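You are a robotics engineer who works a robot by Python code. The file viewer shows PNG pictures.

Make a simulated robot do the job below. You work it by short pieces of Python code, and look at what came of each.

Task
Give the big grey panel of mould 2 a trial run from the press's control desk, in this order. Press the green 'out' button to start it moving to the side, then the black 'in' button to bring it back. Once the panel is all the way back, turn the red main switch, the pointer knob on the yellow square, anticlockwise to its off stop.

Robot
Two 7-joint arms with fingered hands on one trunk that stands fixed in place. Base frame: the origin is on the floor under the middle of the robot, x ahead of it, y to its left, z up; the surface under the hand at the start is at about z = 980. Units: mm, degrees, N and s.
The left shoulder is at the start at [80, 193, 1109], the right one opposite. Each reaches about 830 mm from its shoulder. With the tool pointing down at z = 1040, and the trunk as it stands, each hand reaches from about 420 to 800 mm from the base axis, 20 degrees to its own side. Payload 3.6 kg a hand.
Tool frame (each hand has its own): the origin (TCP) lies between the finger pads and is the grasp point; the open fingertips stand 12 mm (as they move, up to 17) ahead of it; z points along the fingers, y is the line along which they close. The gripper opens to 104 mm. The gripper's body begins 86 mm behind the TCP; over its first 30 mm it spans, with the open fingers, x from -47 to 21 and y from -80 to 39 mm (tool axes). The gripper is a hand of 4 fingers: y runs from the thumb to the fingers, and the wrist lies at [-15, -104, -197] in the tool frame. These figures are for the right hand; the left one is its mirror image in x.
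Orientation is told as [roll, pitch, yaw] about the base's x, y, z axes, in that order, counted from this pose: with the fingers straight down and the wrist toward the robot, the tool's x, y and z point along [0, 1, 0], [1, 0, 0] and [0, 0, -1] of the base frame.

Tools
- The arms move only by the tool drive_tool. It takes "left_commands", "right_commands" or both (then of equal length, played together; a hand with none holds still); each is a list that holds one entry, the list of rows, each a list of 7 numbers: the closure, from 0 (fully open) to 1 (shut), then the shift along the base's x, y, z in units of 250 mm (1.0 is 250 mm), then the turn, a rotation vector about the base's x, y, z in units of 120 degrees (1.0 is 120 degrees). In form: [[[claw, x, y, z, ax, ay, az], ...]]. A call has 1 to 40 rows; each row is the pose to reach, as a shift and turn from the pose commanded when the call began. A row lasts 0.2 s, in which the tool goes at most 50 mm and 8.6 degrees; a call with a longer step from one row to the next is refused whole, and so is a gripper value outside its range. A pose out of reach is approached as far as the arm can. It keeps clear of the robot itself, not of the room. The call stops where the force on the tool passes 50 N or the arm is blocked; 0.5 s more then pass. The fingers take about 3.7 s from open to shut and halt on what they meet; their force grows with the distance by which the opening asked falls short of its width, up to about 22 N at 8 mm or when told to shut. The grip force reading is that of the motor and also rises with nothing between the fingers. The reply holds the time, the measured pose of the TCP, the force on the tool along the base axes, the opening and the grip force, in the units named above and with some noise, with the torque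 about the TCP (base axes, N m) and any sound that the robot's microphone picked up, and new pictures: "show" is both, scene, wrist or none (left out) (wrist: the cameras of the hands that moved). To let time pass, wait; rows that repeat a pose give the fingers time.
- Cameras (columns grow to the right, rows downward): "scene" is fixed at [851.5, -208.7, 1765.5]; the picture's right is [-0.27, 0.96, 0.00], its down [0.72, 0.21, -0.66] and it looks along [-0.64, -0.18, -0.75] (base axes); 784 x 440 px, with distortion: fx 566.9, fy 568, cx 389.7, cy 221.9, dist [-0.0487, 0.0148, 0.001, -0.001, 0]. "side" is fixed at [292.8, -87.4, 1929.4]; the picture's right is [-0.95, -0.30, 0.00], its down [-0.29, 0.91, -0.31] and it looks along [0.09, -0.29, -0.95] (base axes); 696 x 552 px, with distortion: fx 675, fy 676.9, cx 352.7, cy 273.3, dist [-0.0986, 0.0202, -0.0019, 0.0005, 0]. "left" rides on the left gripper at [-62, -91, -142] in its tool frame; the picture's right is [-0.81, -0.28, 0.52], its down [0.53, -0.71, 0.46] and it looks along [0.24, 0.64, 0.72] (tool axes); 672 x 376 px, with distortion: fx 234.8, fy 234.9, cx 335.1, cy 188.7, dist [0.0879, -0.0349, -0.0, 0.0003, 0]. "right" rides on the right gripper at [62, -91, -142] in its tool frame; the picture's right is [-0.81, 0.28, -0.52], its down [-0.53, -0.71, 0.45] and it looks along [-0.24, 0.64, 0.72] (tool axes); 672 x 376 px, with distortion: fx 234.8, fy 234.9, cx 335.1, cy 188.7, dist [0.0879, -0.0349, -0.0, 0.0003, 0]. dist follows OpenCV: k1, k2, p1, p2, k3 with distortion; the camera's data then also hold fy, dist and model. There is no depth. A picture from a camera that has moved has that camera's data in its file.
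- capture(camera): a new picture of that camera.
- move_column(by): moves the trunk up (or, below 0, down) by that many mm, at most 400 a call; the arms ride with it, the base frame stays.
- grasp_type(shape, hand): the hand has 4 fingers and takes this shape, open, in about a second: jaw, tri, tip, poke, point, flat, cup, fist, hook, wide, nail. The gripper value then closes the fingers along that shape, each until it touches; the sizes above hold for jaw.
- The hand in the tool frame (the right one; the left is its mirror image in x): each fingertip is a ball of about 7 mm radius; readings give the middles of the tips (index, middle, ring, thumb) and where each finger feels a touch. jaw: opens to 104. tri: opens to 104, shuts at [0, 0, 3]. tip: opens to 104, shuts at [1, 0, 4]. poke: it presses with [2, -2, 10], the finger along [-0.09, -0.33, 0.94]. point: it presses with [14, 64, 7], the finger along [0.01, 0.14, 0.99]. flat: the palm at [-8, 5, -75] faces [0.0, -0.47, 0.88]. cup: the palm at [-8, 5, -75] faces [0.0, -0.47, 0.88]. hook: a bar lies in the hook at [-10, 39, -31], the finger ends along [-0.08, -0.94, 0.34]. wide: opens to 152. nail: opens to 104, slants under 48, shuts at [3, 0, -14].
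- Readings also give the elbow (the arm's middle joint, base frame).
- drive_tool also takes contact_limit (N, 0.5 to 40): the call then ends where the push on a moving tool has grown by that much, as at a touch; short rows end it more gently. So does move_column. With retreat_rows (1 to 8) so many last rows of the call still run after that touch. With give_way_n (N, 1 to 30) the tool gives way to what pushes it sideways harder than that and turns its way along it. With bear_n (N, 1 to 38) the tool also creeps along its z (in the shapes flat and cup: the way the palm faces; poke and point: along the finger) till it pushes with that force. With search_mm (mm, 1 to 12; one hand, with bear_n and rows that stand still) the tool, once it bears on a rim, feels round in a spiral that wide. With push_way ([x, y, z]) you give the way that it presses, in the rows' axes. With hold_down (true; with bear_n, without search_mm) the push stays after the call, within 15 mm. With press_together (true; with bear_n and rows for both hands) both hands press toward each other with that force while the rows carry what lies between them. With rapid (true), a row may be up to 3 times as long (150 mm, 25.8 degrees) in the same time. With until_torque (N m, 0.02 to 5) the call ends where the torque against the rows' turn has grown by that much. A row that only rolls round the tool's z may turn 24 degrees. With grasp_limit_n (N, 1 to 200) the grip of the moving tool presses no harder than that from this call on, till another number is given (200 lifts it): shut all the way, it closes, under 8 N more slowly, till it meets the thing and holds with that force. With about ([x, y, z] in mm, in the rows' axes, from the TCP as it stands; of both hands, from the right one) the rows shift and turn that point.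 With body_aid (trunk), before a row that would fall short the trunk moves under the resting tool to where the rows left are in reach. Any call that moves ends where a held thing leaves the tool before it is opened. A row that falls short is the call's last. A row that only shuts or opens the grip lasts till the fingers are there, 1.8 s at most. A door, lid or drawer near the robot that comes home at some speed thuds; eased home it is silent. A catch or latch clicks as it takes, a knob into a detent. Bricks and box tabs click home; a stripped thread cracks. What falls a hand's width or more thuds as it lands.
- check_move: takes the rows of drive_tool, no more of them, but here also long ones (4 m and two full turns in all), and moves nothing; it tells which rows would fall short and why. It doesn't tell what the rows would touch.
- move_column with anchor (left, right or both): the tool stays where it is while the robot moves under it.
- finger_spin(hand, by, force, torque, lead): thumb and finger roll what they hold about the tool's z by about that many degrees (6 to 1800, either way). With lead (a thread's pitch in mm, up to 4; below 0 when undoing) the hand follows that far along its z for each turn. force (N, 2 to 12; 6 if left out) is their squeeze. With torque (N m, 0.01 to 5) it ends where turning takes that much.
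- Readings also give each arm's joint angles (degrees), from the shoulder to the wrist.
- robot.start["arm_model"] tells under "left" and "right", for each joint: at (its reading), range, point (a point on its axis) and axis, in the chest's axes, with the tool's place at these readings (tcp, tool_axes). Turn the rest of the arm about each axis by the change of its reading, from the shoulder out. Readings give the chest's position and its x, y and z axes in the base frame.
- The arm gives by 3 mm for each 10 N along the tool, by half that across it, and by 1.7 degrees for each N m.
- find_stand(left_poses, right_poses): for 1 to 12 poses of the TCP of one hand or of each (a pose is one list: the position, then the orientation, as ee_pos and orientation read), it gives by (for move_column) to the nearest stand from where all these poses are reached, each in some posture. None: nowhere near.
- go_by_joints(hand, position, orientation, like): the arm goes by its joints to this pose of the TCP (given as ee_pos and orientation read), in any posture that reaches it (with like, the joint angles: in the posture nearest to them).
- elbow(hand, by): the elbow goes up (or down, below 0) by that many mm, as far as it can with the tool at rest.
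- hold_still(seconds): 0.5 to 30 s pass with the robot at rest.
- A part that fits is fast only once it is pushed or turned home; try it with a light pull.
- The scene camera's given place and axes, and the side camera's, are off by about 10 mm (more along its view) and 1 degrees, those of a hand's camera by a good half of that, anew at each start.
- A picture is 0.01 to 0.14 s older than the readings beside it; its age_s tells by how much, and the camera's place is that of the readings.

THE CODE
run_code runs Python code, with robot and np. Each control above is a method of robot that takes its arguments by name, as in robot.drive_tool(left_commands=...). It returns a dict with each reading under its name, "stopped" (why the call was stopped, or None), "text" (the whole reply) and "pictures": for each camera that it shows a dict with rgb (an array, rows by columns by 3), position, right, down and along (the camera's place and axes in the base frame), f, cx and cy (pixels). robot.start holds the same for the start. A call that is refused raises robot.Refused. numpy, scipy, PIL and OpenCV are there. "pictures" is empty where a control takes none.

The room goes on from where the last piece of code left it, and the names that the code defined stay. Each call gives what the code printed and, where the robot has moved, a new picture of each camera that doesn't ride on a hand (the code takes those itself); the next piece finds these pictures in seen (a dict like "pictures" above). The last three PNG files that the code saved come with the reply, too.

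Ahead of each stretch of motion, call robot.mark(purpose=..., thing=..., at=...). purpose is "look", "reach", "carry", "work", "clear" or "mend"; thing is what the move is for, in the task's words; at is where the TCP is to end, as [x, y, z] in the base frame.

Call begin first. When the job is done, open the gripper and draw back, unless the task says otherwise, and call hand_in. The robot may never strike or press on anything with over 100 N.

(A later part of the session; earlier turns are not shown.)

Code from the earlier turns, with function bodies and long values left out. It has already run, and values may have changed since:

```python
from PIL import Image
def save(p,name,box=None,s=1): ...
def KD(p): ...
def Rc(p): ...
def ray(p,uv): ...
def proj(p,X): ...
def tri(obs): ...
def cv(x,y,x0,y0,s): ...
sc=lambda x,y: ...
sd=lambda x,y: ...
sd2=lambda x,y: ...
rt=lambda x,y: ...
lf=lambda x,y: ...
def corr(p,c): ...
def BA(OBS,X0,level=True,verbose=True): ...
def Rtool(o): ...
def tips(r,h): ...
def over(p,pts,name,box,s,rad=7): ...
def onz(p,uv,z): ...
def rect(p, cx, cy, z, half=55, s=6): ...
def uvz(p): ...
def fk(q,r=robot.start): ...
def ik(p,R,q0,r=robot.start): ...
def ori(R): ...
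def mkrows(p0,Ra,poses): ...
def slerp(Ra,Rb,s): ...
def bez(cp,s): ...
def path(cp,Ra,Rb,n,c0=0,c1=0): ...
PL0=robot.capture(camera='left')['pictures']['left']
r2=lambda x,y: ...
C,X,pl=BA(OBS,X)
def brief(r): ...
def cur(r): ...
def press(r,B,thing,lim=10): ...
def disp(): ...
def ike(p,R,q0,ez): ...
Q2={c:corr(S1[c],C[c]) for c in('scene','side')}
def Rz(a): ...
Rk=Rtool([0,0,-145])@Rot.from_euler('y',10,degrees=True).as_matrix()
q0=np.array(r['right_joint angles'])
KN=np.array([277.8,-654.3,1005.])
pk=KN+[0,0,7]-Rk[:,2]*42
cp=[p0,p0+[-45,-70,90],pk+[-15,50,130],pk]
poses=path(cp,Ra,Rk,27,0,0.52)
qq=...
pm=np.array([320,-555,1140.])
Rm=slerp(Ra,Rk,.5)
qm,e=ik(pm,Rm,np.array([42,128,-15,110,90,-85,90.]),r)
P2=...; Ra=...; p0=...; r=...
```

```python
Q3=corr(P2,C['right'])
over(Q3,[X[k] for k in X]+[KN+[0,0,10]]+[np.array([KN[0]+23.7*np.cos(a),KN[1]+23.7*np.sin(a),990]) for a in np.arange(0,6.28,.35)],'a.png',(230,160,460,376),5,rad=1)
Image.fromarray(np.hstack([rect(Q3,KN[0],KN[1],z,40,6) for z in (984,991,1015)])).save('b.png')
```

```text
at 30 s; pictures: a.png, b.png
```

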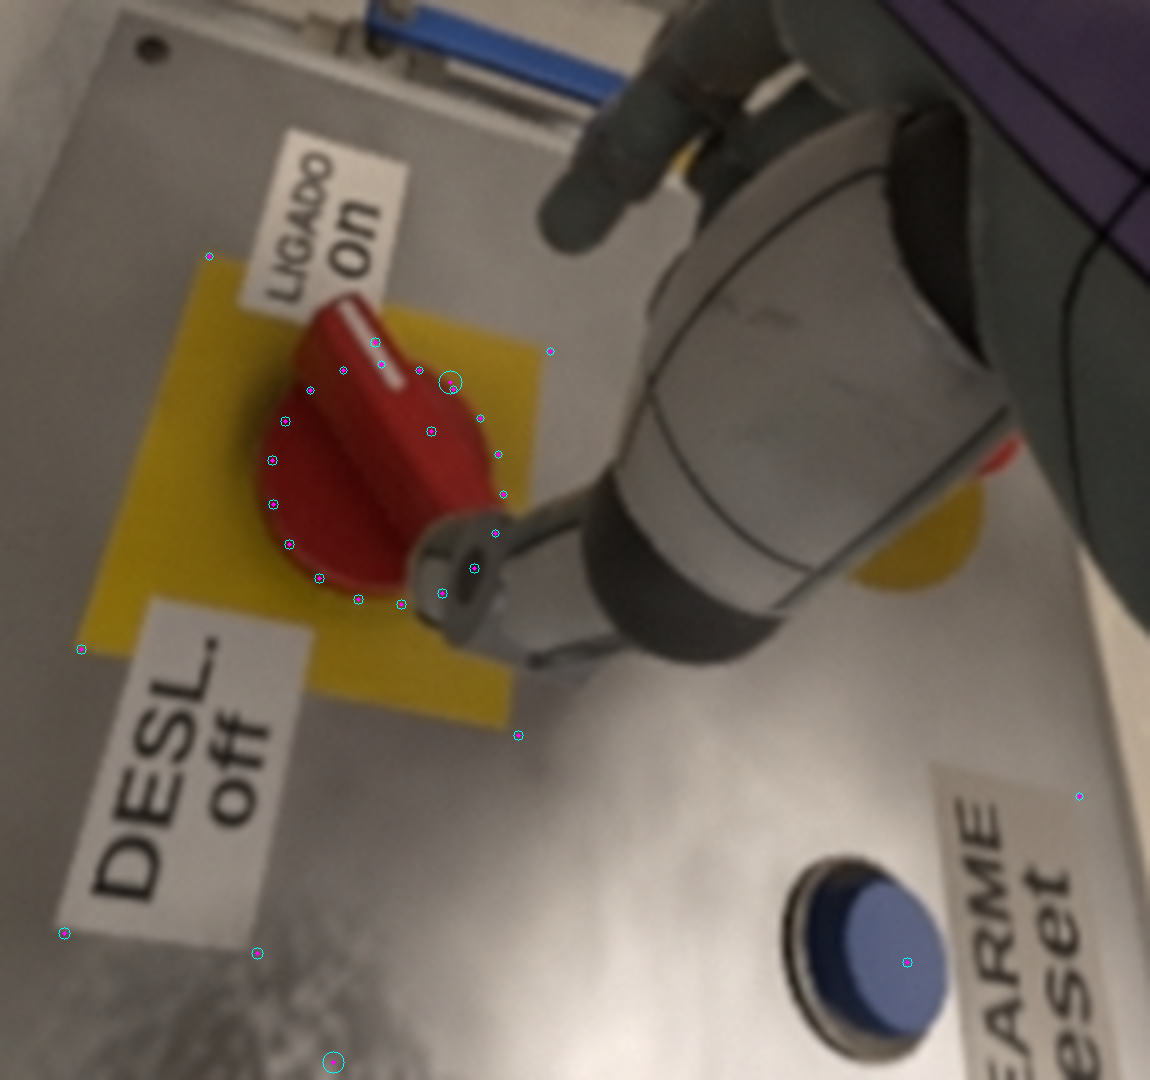

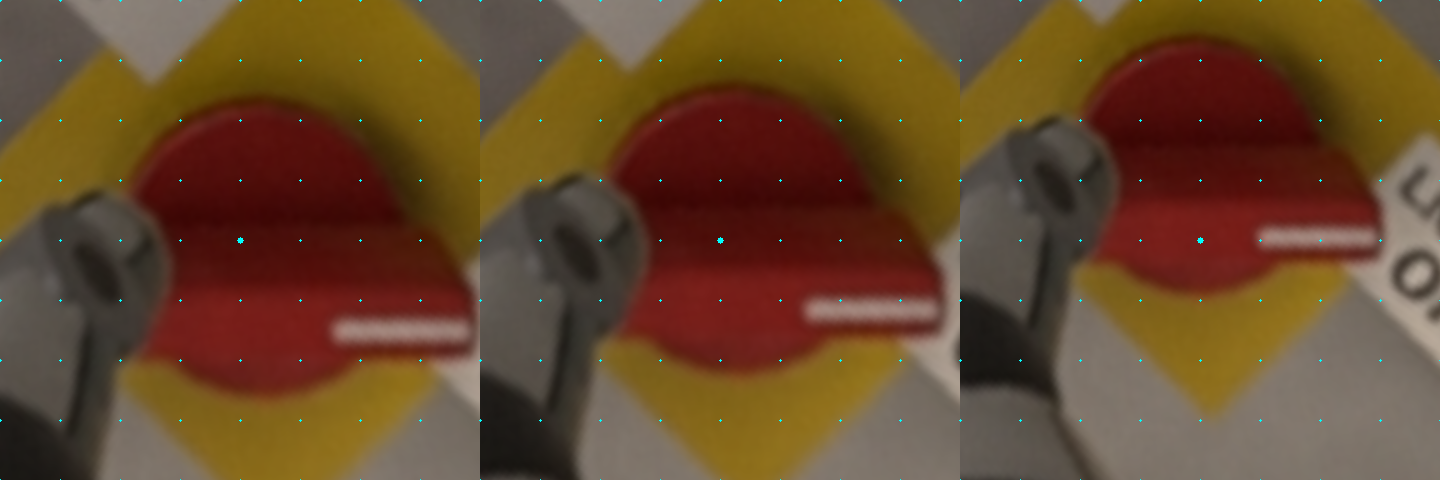

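```python
KN=np.array([278.4,-655.1,1003.])
p0,Ra=cur(r)
pgk=KN-Rk@[0,-0.3,3.8]
robot.mark(purpose='reach',thing="red main switch",at=[float(v) for v in pgk])
ps=[(0.5+0.1*i/9,p0+(pgk-p0)*i/9,slerp(Ra,Rk,i/9)) for i in range(1,10)]
r=robot.drive_tool(right_commands=[mkrows(p0,Ra,ps)],contact_limit=6,show='none');brief(r);print(pgk,tips(r,'right'))
if not r['stopped']:
    r=robot.drive_tool(right_commands=[[[1,0,0,0,0,0,0]]],grasp_limit_n=12,show='wrist');brief(r);print(tips(r,'right'))
    save(r['pictures']['right'],'a.png',(200,100,480,340),4)
```

```text
time_s: 31.9
right_ee_pos: [277.1, -655.2, 1005.5]
right_orientation: [10.0, -0.1, -144.9]
right_contact_force: [0.2, 0.2, -0.2]
right_moment: [0.01, 0.01, 0.0]
right_width: 41.2
right_finger_force: 0.2
right_shape: tip
right_fingertips: [[0.3, 27.6, 4.5], [-9.1, -4.1, -47.2], [-25.3, -7.4, -55.2], [0.5, -27.5, 2.9]]
right_joint angles: [48.2, 120.2, -32.1, 94.0, 86.1, -96.3, 138.2]
right_elbow: [64.2, -469.0, 1253.1]
right joints allow a turn about the tool's z of: [60.0, -100.0]
--
[ 277.78 -654.73 1006.74] [[ 255.13 -671.96 1001.17]
 [ 270.65 -638.76 1050.4 ]
 [ 263.39 -622.67 1055.46]
 [ 300.17 -640.21 1002.68]]
time_s: 34.0
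right_ee_pos: [277.4, -655.7, 1005.0]
right_orientation: [9.9, -0.2, -145.1]
right_contact_force: [-1.3, -0.2, 0.2]
right_mean force: [-0.61, -0.18, 0.15]
right_moment: [-0.02, 0.05, -0.08]
right_width: 12.2
right_finger_force: 12.1
right_shape: tip
right_fingertips: [[1.1, 14.7, 3.4], [-7.9, -3.8, -52.8], [-25.0, -6.3, -61.4], [2.2, -10.8, 2.8]]
right_touch: [[2.6, 10.7, 3.2], -, -, [-0.7, -6.7, 1.9]]
right_joint angles: [48.2, 120.3, -32.2, 94.0, 86.1, -96.3, 138.3]
right_elbow: [64.2, -469.0, 1253.1]
right joints allow a turn about the tool's z of: [60.0, -100.0]
--
[[ 266.29 -665.48 1001.89]
 [ 271.02 -639.6  1055.64]
 [ 262.6  -623.13 1061.17]
 [ 287.77 -651.7  1002.58]]
at 34 s; pictures: scene, side, a.png
```

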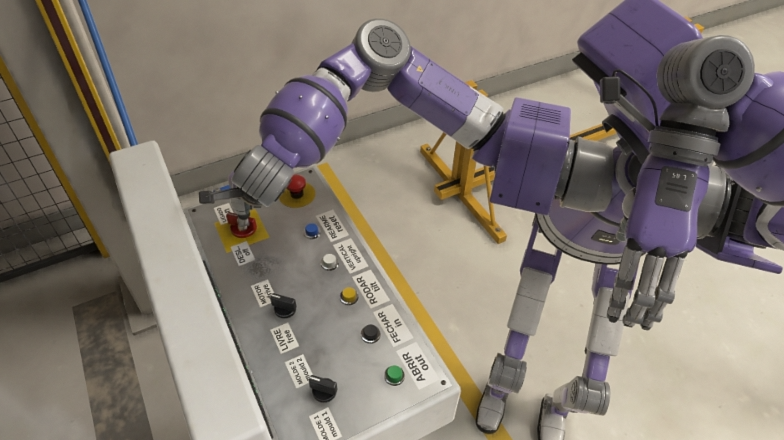

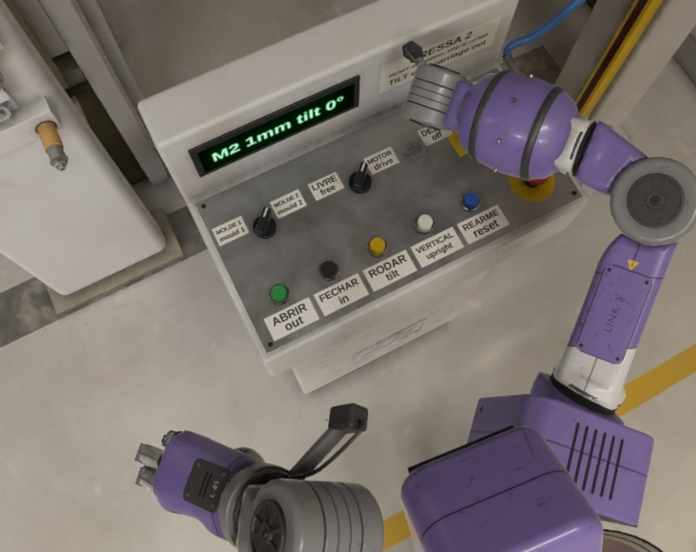

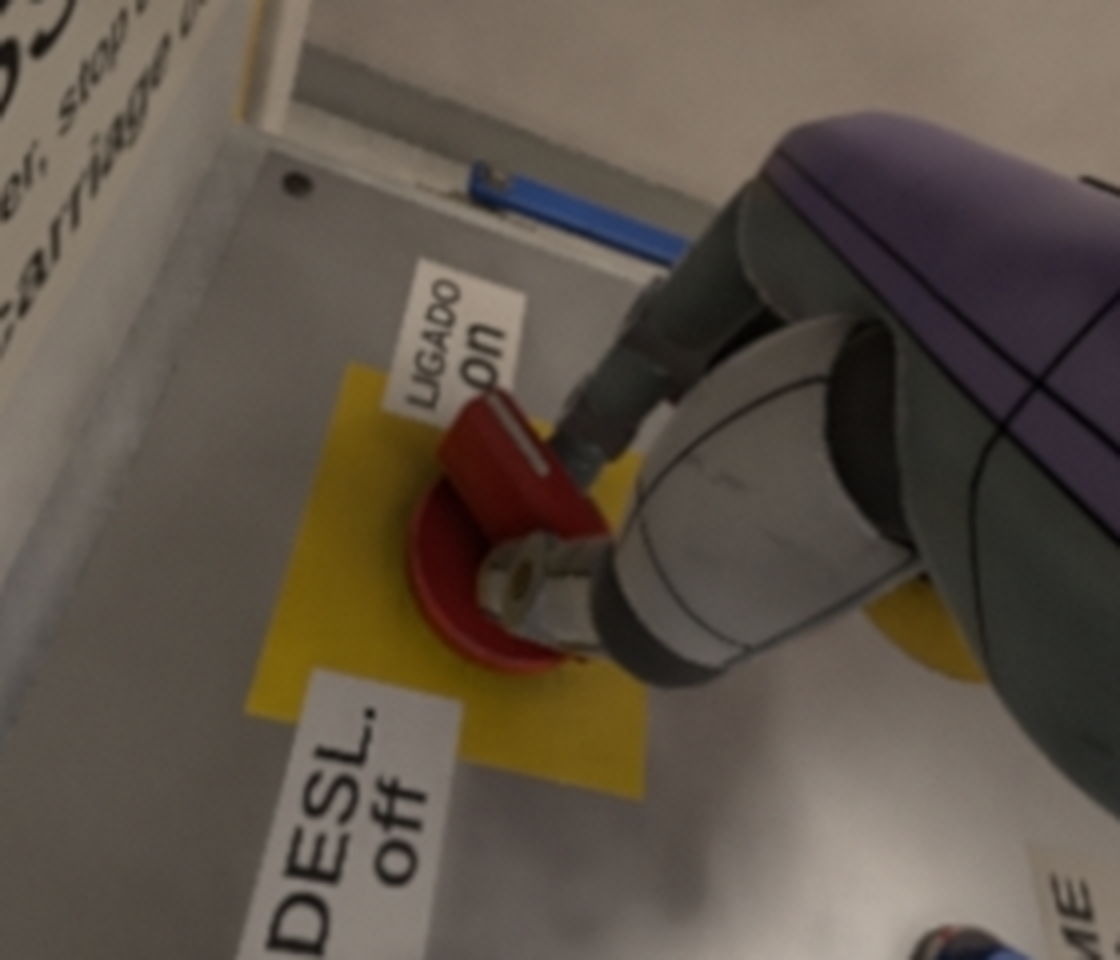

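```python
ang=[2,5]+list(range(9,78,4))+[80,82.5,85,87,89,91,93,95]
rows=[[1,0,0,0,0,0,a/120] for a in ang]
c=robot.check_move(right_commands=[rows]);print(c['text'])
if c['text'].startswith('every row'):
    robot.mark(purpose='work',thing="red main switch",at=[float(v) for v in pgk])
    r=robot.drive_tool(right_commands=[rows],until_torque=0.4,show='wrist');brief(r);print(tips(r,'right'))
    save(r['pictures']['right'],'a.png',None,2)
    Image.fromarray(rect(corr(r['pictures']['right'],C['right']),KN[0],KN[1],1015,50,6)).save('b.png')
```

```text
every row is in reach
right fingertips at the last pose, as now bent (base frame): [[288.0, -666.0, 1003.0], [262.0, -664.0, 1057.0], [246.0, -673.0, 1062.0], [272.0, -645.0, 1004.0]]
time_s: 40.9
right_ee_pos: [275.2, -656.9, 1006.3]
right_orientation: [10.0, -0.2, -50.1]
right_contact_force: [-5.9, -4.2, 0.8]
right_moment: [-0.01, 0.05, -0.27]
right_width: 13.0
right_finger_force: 12.1
right_shape: tip
right_fingertips: [[1.2, 13.9, 3.9], [-8.3, -3.1, -58.7], [-25.3, -4.2, -65.1], [3.5, -12.2, 2.8]]
right_touch: [[3.1, 10.3, 3.7], -, -, [-0.7, -7.3, 2.1]]
right_joint angles: [91.8, 130.4, -67.3, 99.1, 101.1, -48.0, 28.4]
right_elbow: [-71.2, -448.6, 1210.5]
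right joints allow a turn about the tool's z of: [150.0, -100.0]
heard: click
--
[[ 285.55 -666.38 1002.72]
 [ 258.99 -666.15 1062.66]
 [ 244.59 -676.75 1066.  ]
 [ 270.4  -645.02 1004.11]]
at 41 s; pictures: scene, side, a.png, b.png
```

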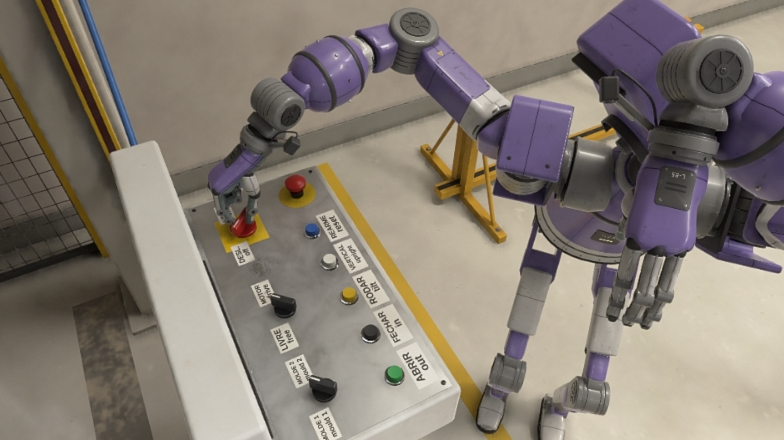

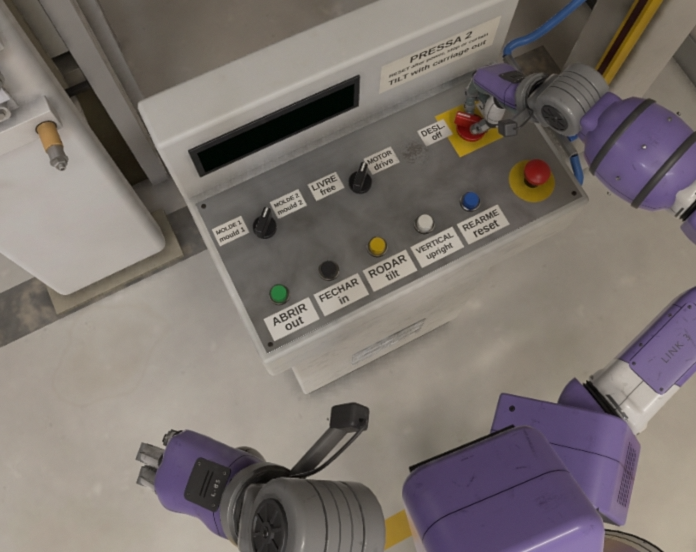

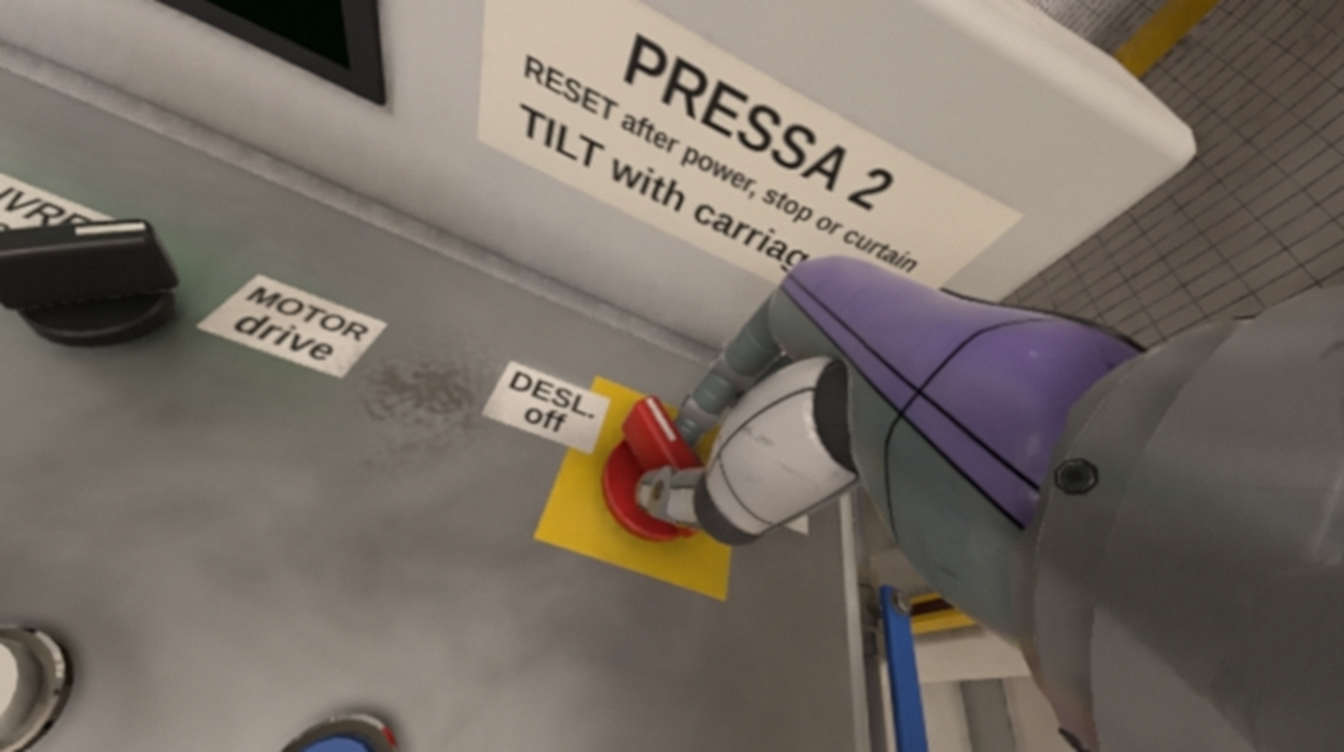

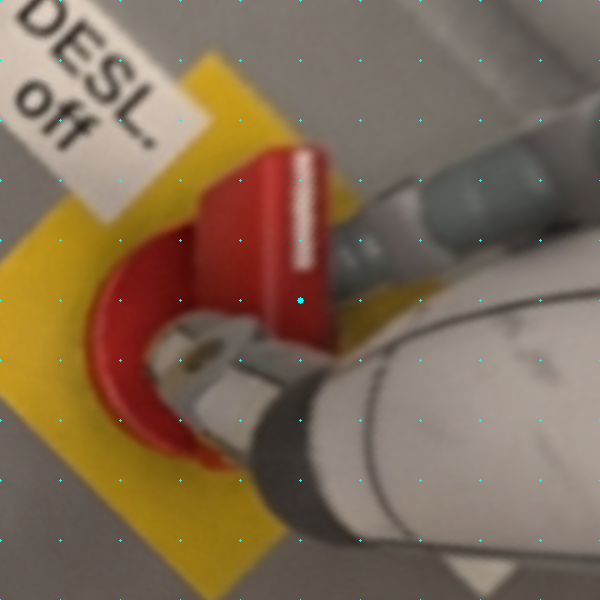

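```python
p0,Ra=cur(r);pe=p0+[-15,45,140]
robot.mark(purpose='clear',thing="red main switch",at=[float(v) for v in pe])
ps=[(0.62,p0,Ra)]+path([p0,p0+[0,0,90],pe],Ra,Ra,11,0.62,0)
rows=mkrows(p0,Ra,ps)
c=robot.check_move(right_commands=[rows]);print(c['text'])
if c['text'].startswith('every row'):
    r=robot.drive_tool(right_commands=[rows],show='wrist');brief(r)
    save(r['pictures']['right'],'a.png',None,2)
    PL2=robot.capture(camera='left')['pictures']['left']
    save(np.vstack([PL0['rgb'][:200],PL2['rgb'][:200]]),'c.png',None,2)
    ps_=robot.capture(camera='side')['pictures']['side']
    Image.fromarray(np.hstack([rect(Q2['side'],KN[0],KN[1],1015,50,5),rect(corr(ps_,C['side']),KN[0],KN[1],1015,50,5),rect(corr(r['pictures']['right'],C['right']),KN[0],KN[1],1015,50,5)])).save('b.png')
```

```text
every row is in reach
right fingertips at the last pose, as now bent (base frame): [[272.0, -621.0, 1143.0], [246.0, -620.0, 1203.0], [231.0, -631.0, 1206.0], [257.0, -599.0, 1144.0]]
time_s: 46.0
right_ee_pos: [261.9, -610.5, 1147.5]
right_orientation: [10.0, 0.1, -50.1]
right_contact_force: [-0.6, -0.6, -0.3]
right_moment: [0.01, 0.01, 0.04]
right_width: 91.3
right_finger_force: 0.1
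right_shape: tip
right_fingertips: [[0.5, 57.7, 2.4], [-9.2, -4.8, -46.9], [-25.8, -6.7, -55.1], [-0.8, -59.5, 1.5]]
right_joint angles: [89.0, 134.6, -42.6, 97.0, 107.8, -70.5, 29.7]
right_elbow: [-79.1, -429.5, 1236.8]
right joints allow a turn about the tool's z of: [140.0, -90.0]
--
at 48 s; pictures: scene, side, a.png, c.png, b.png
```

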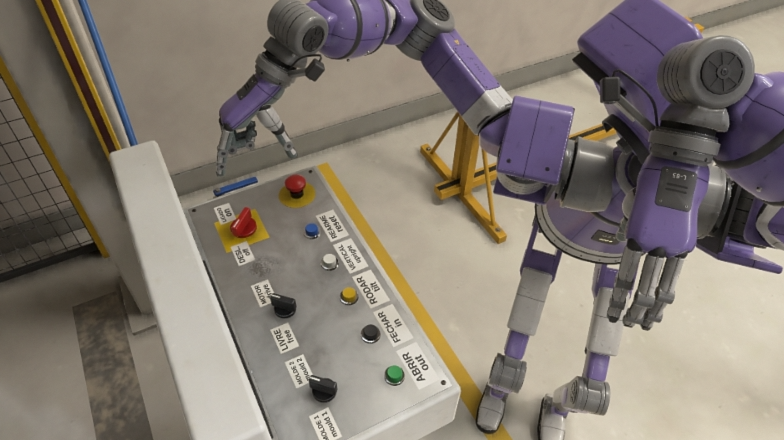

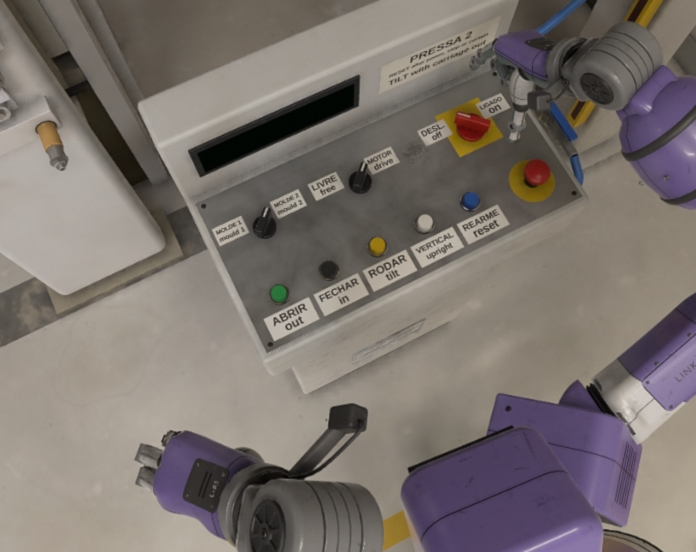

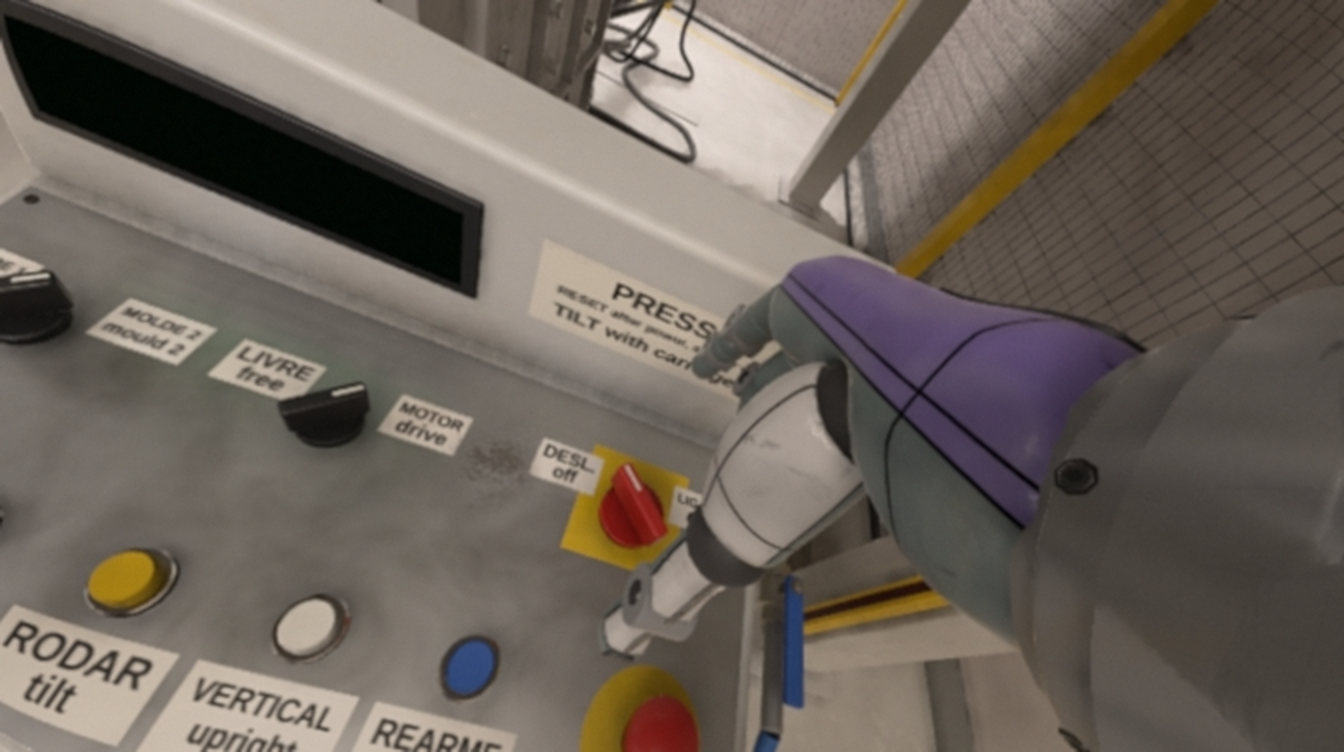

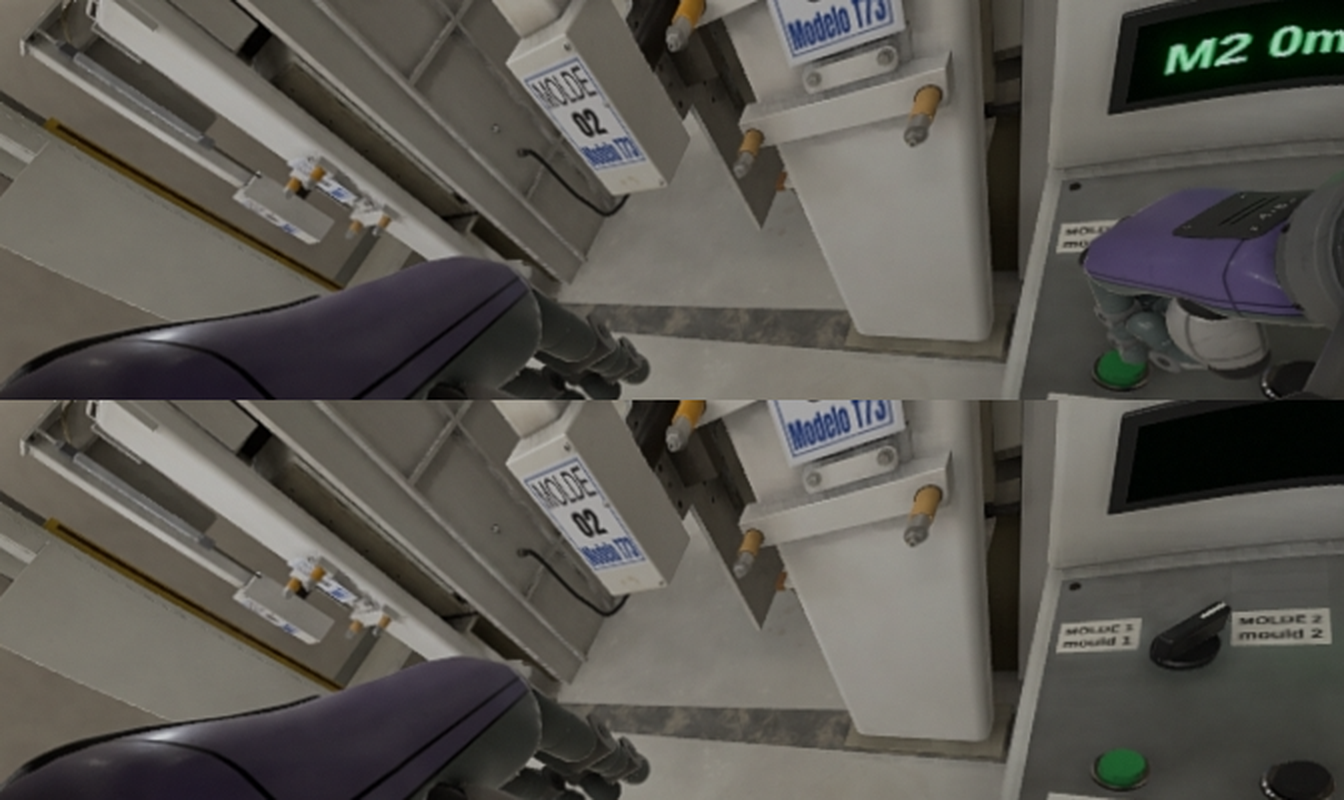

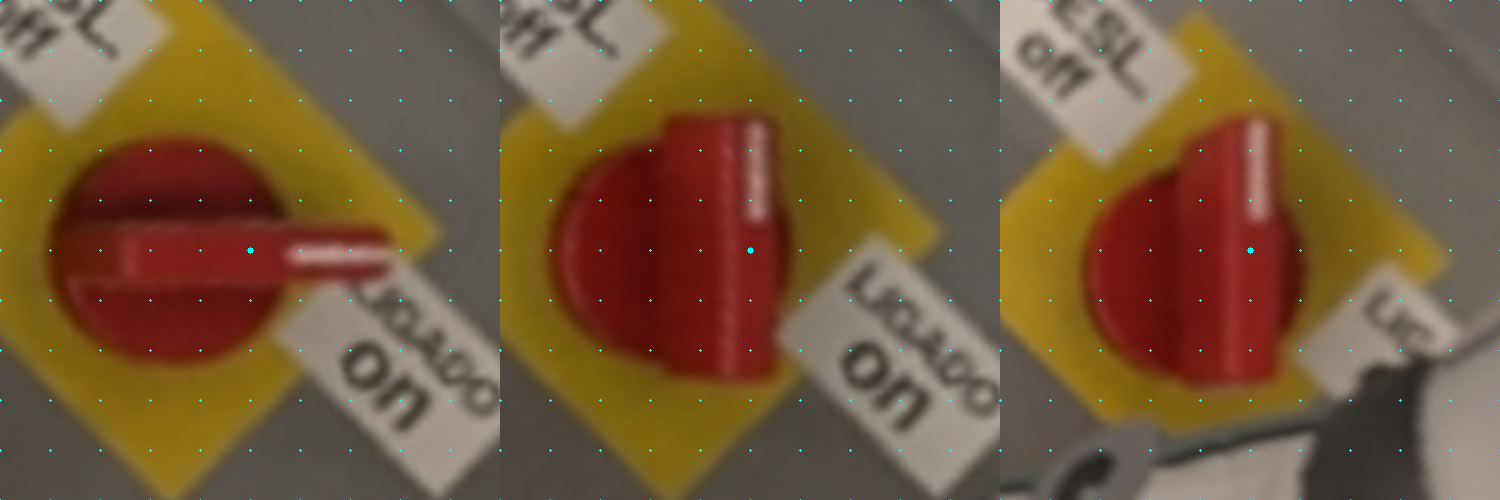

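Request:
hand_in()

```text
Handed in.
```

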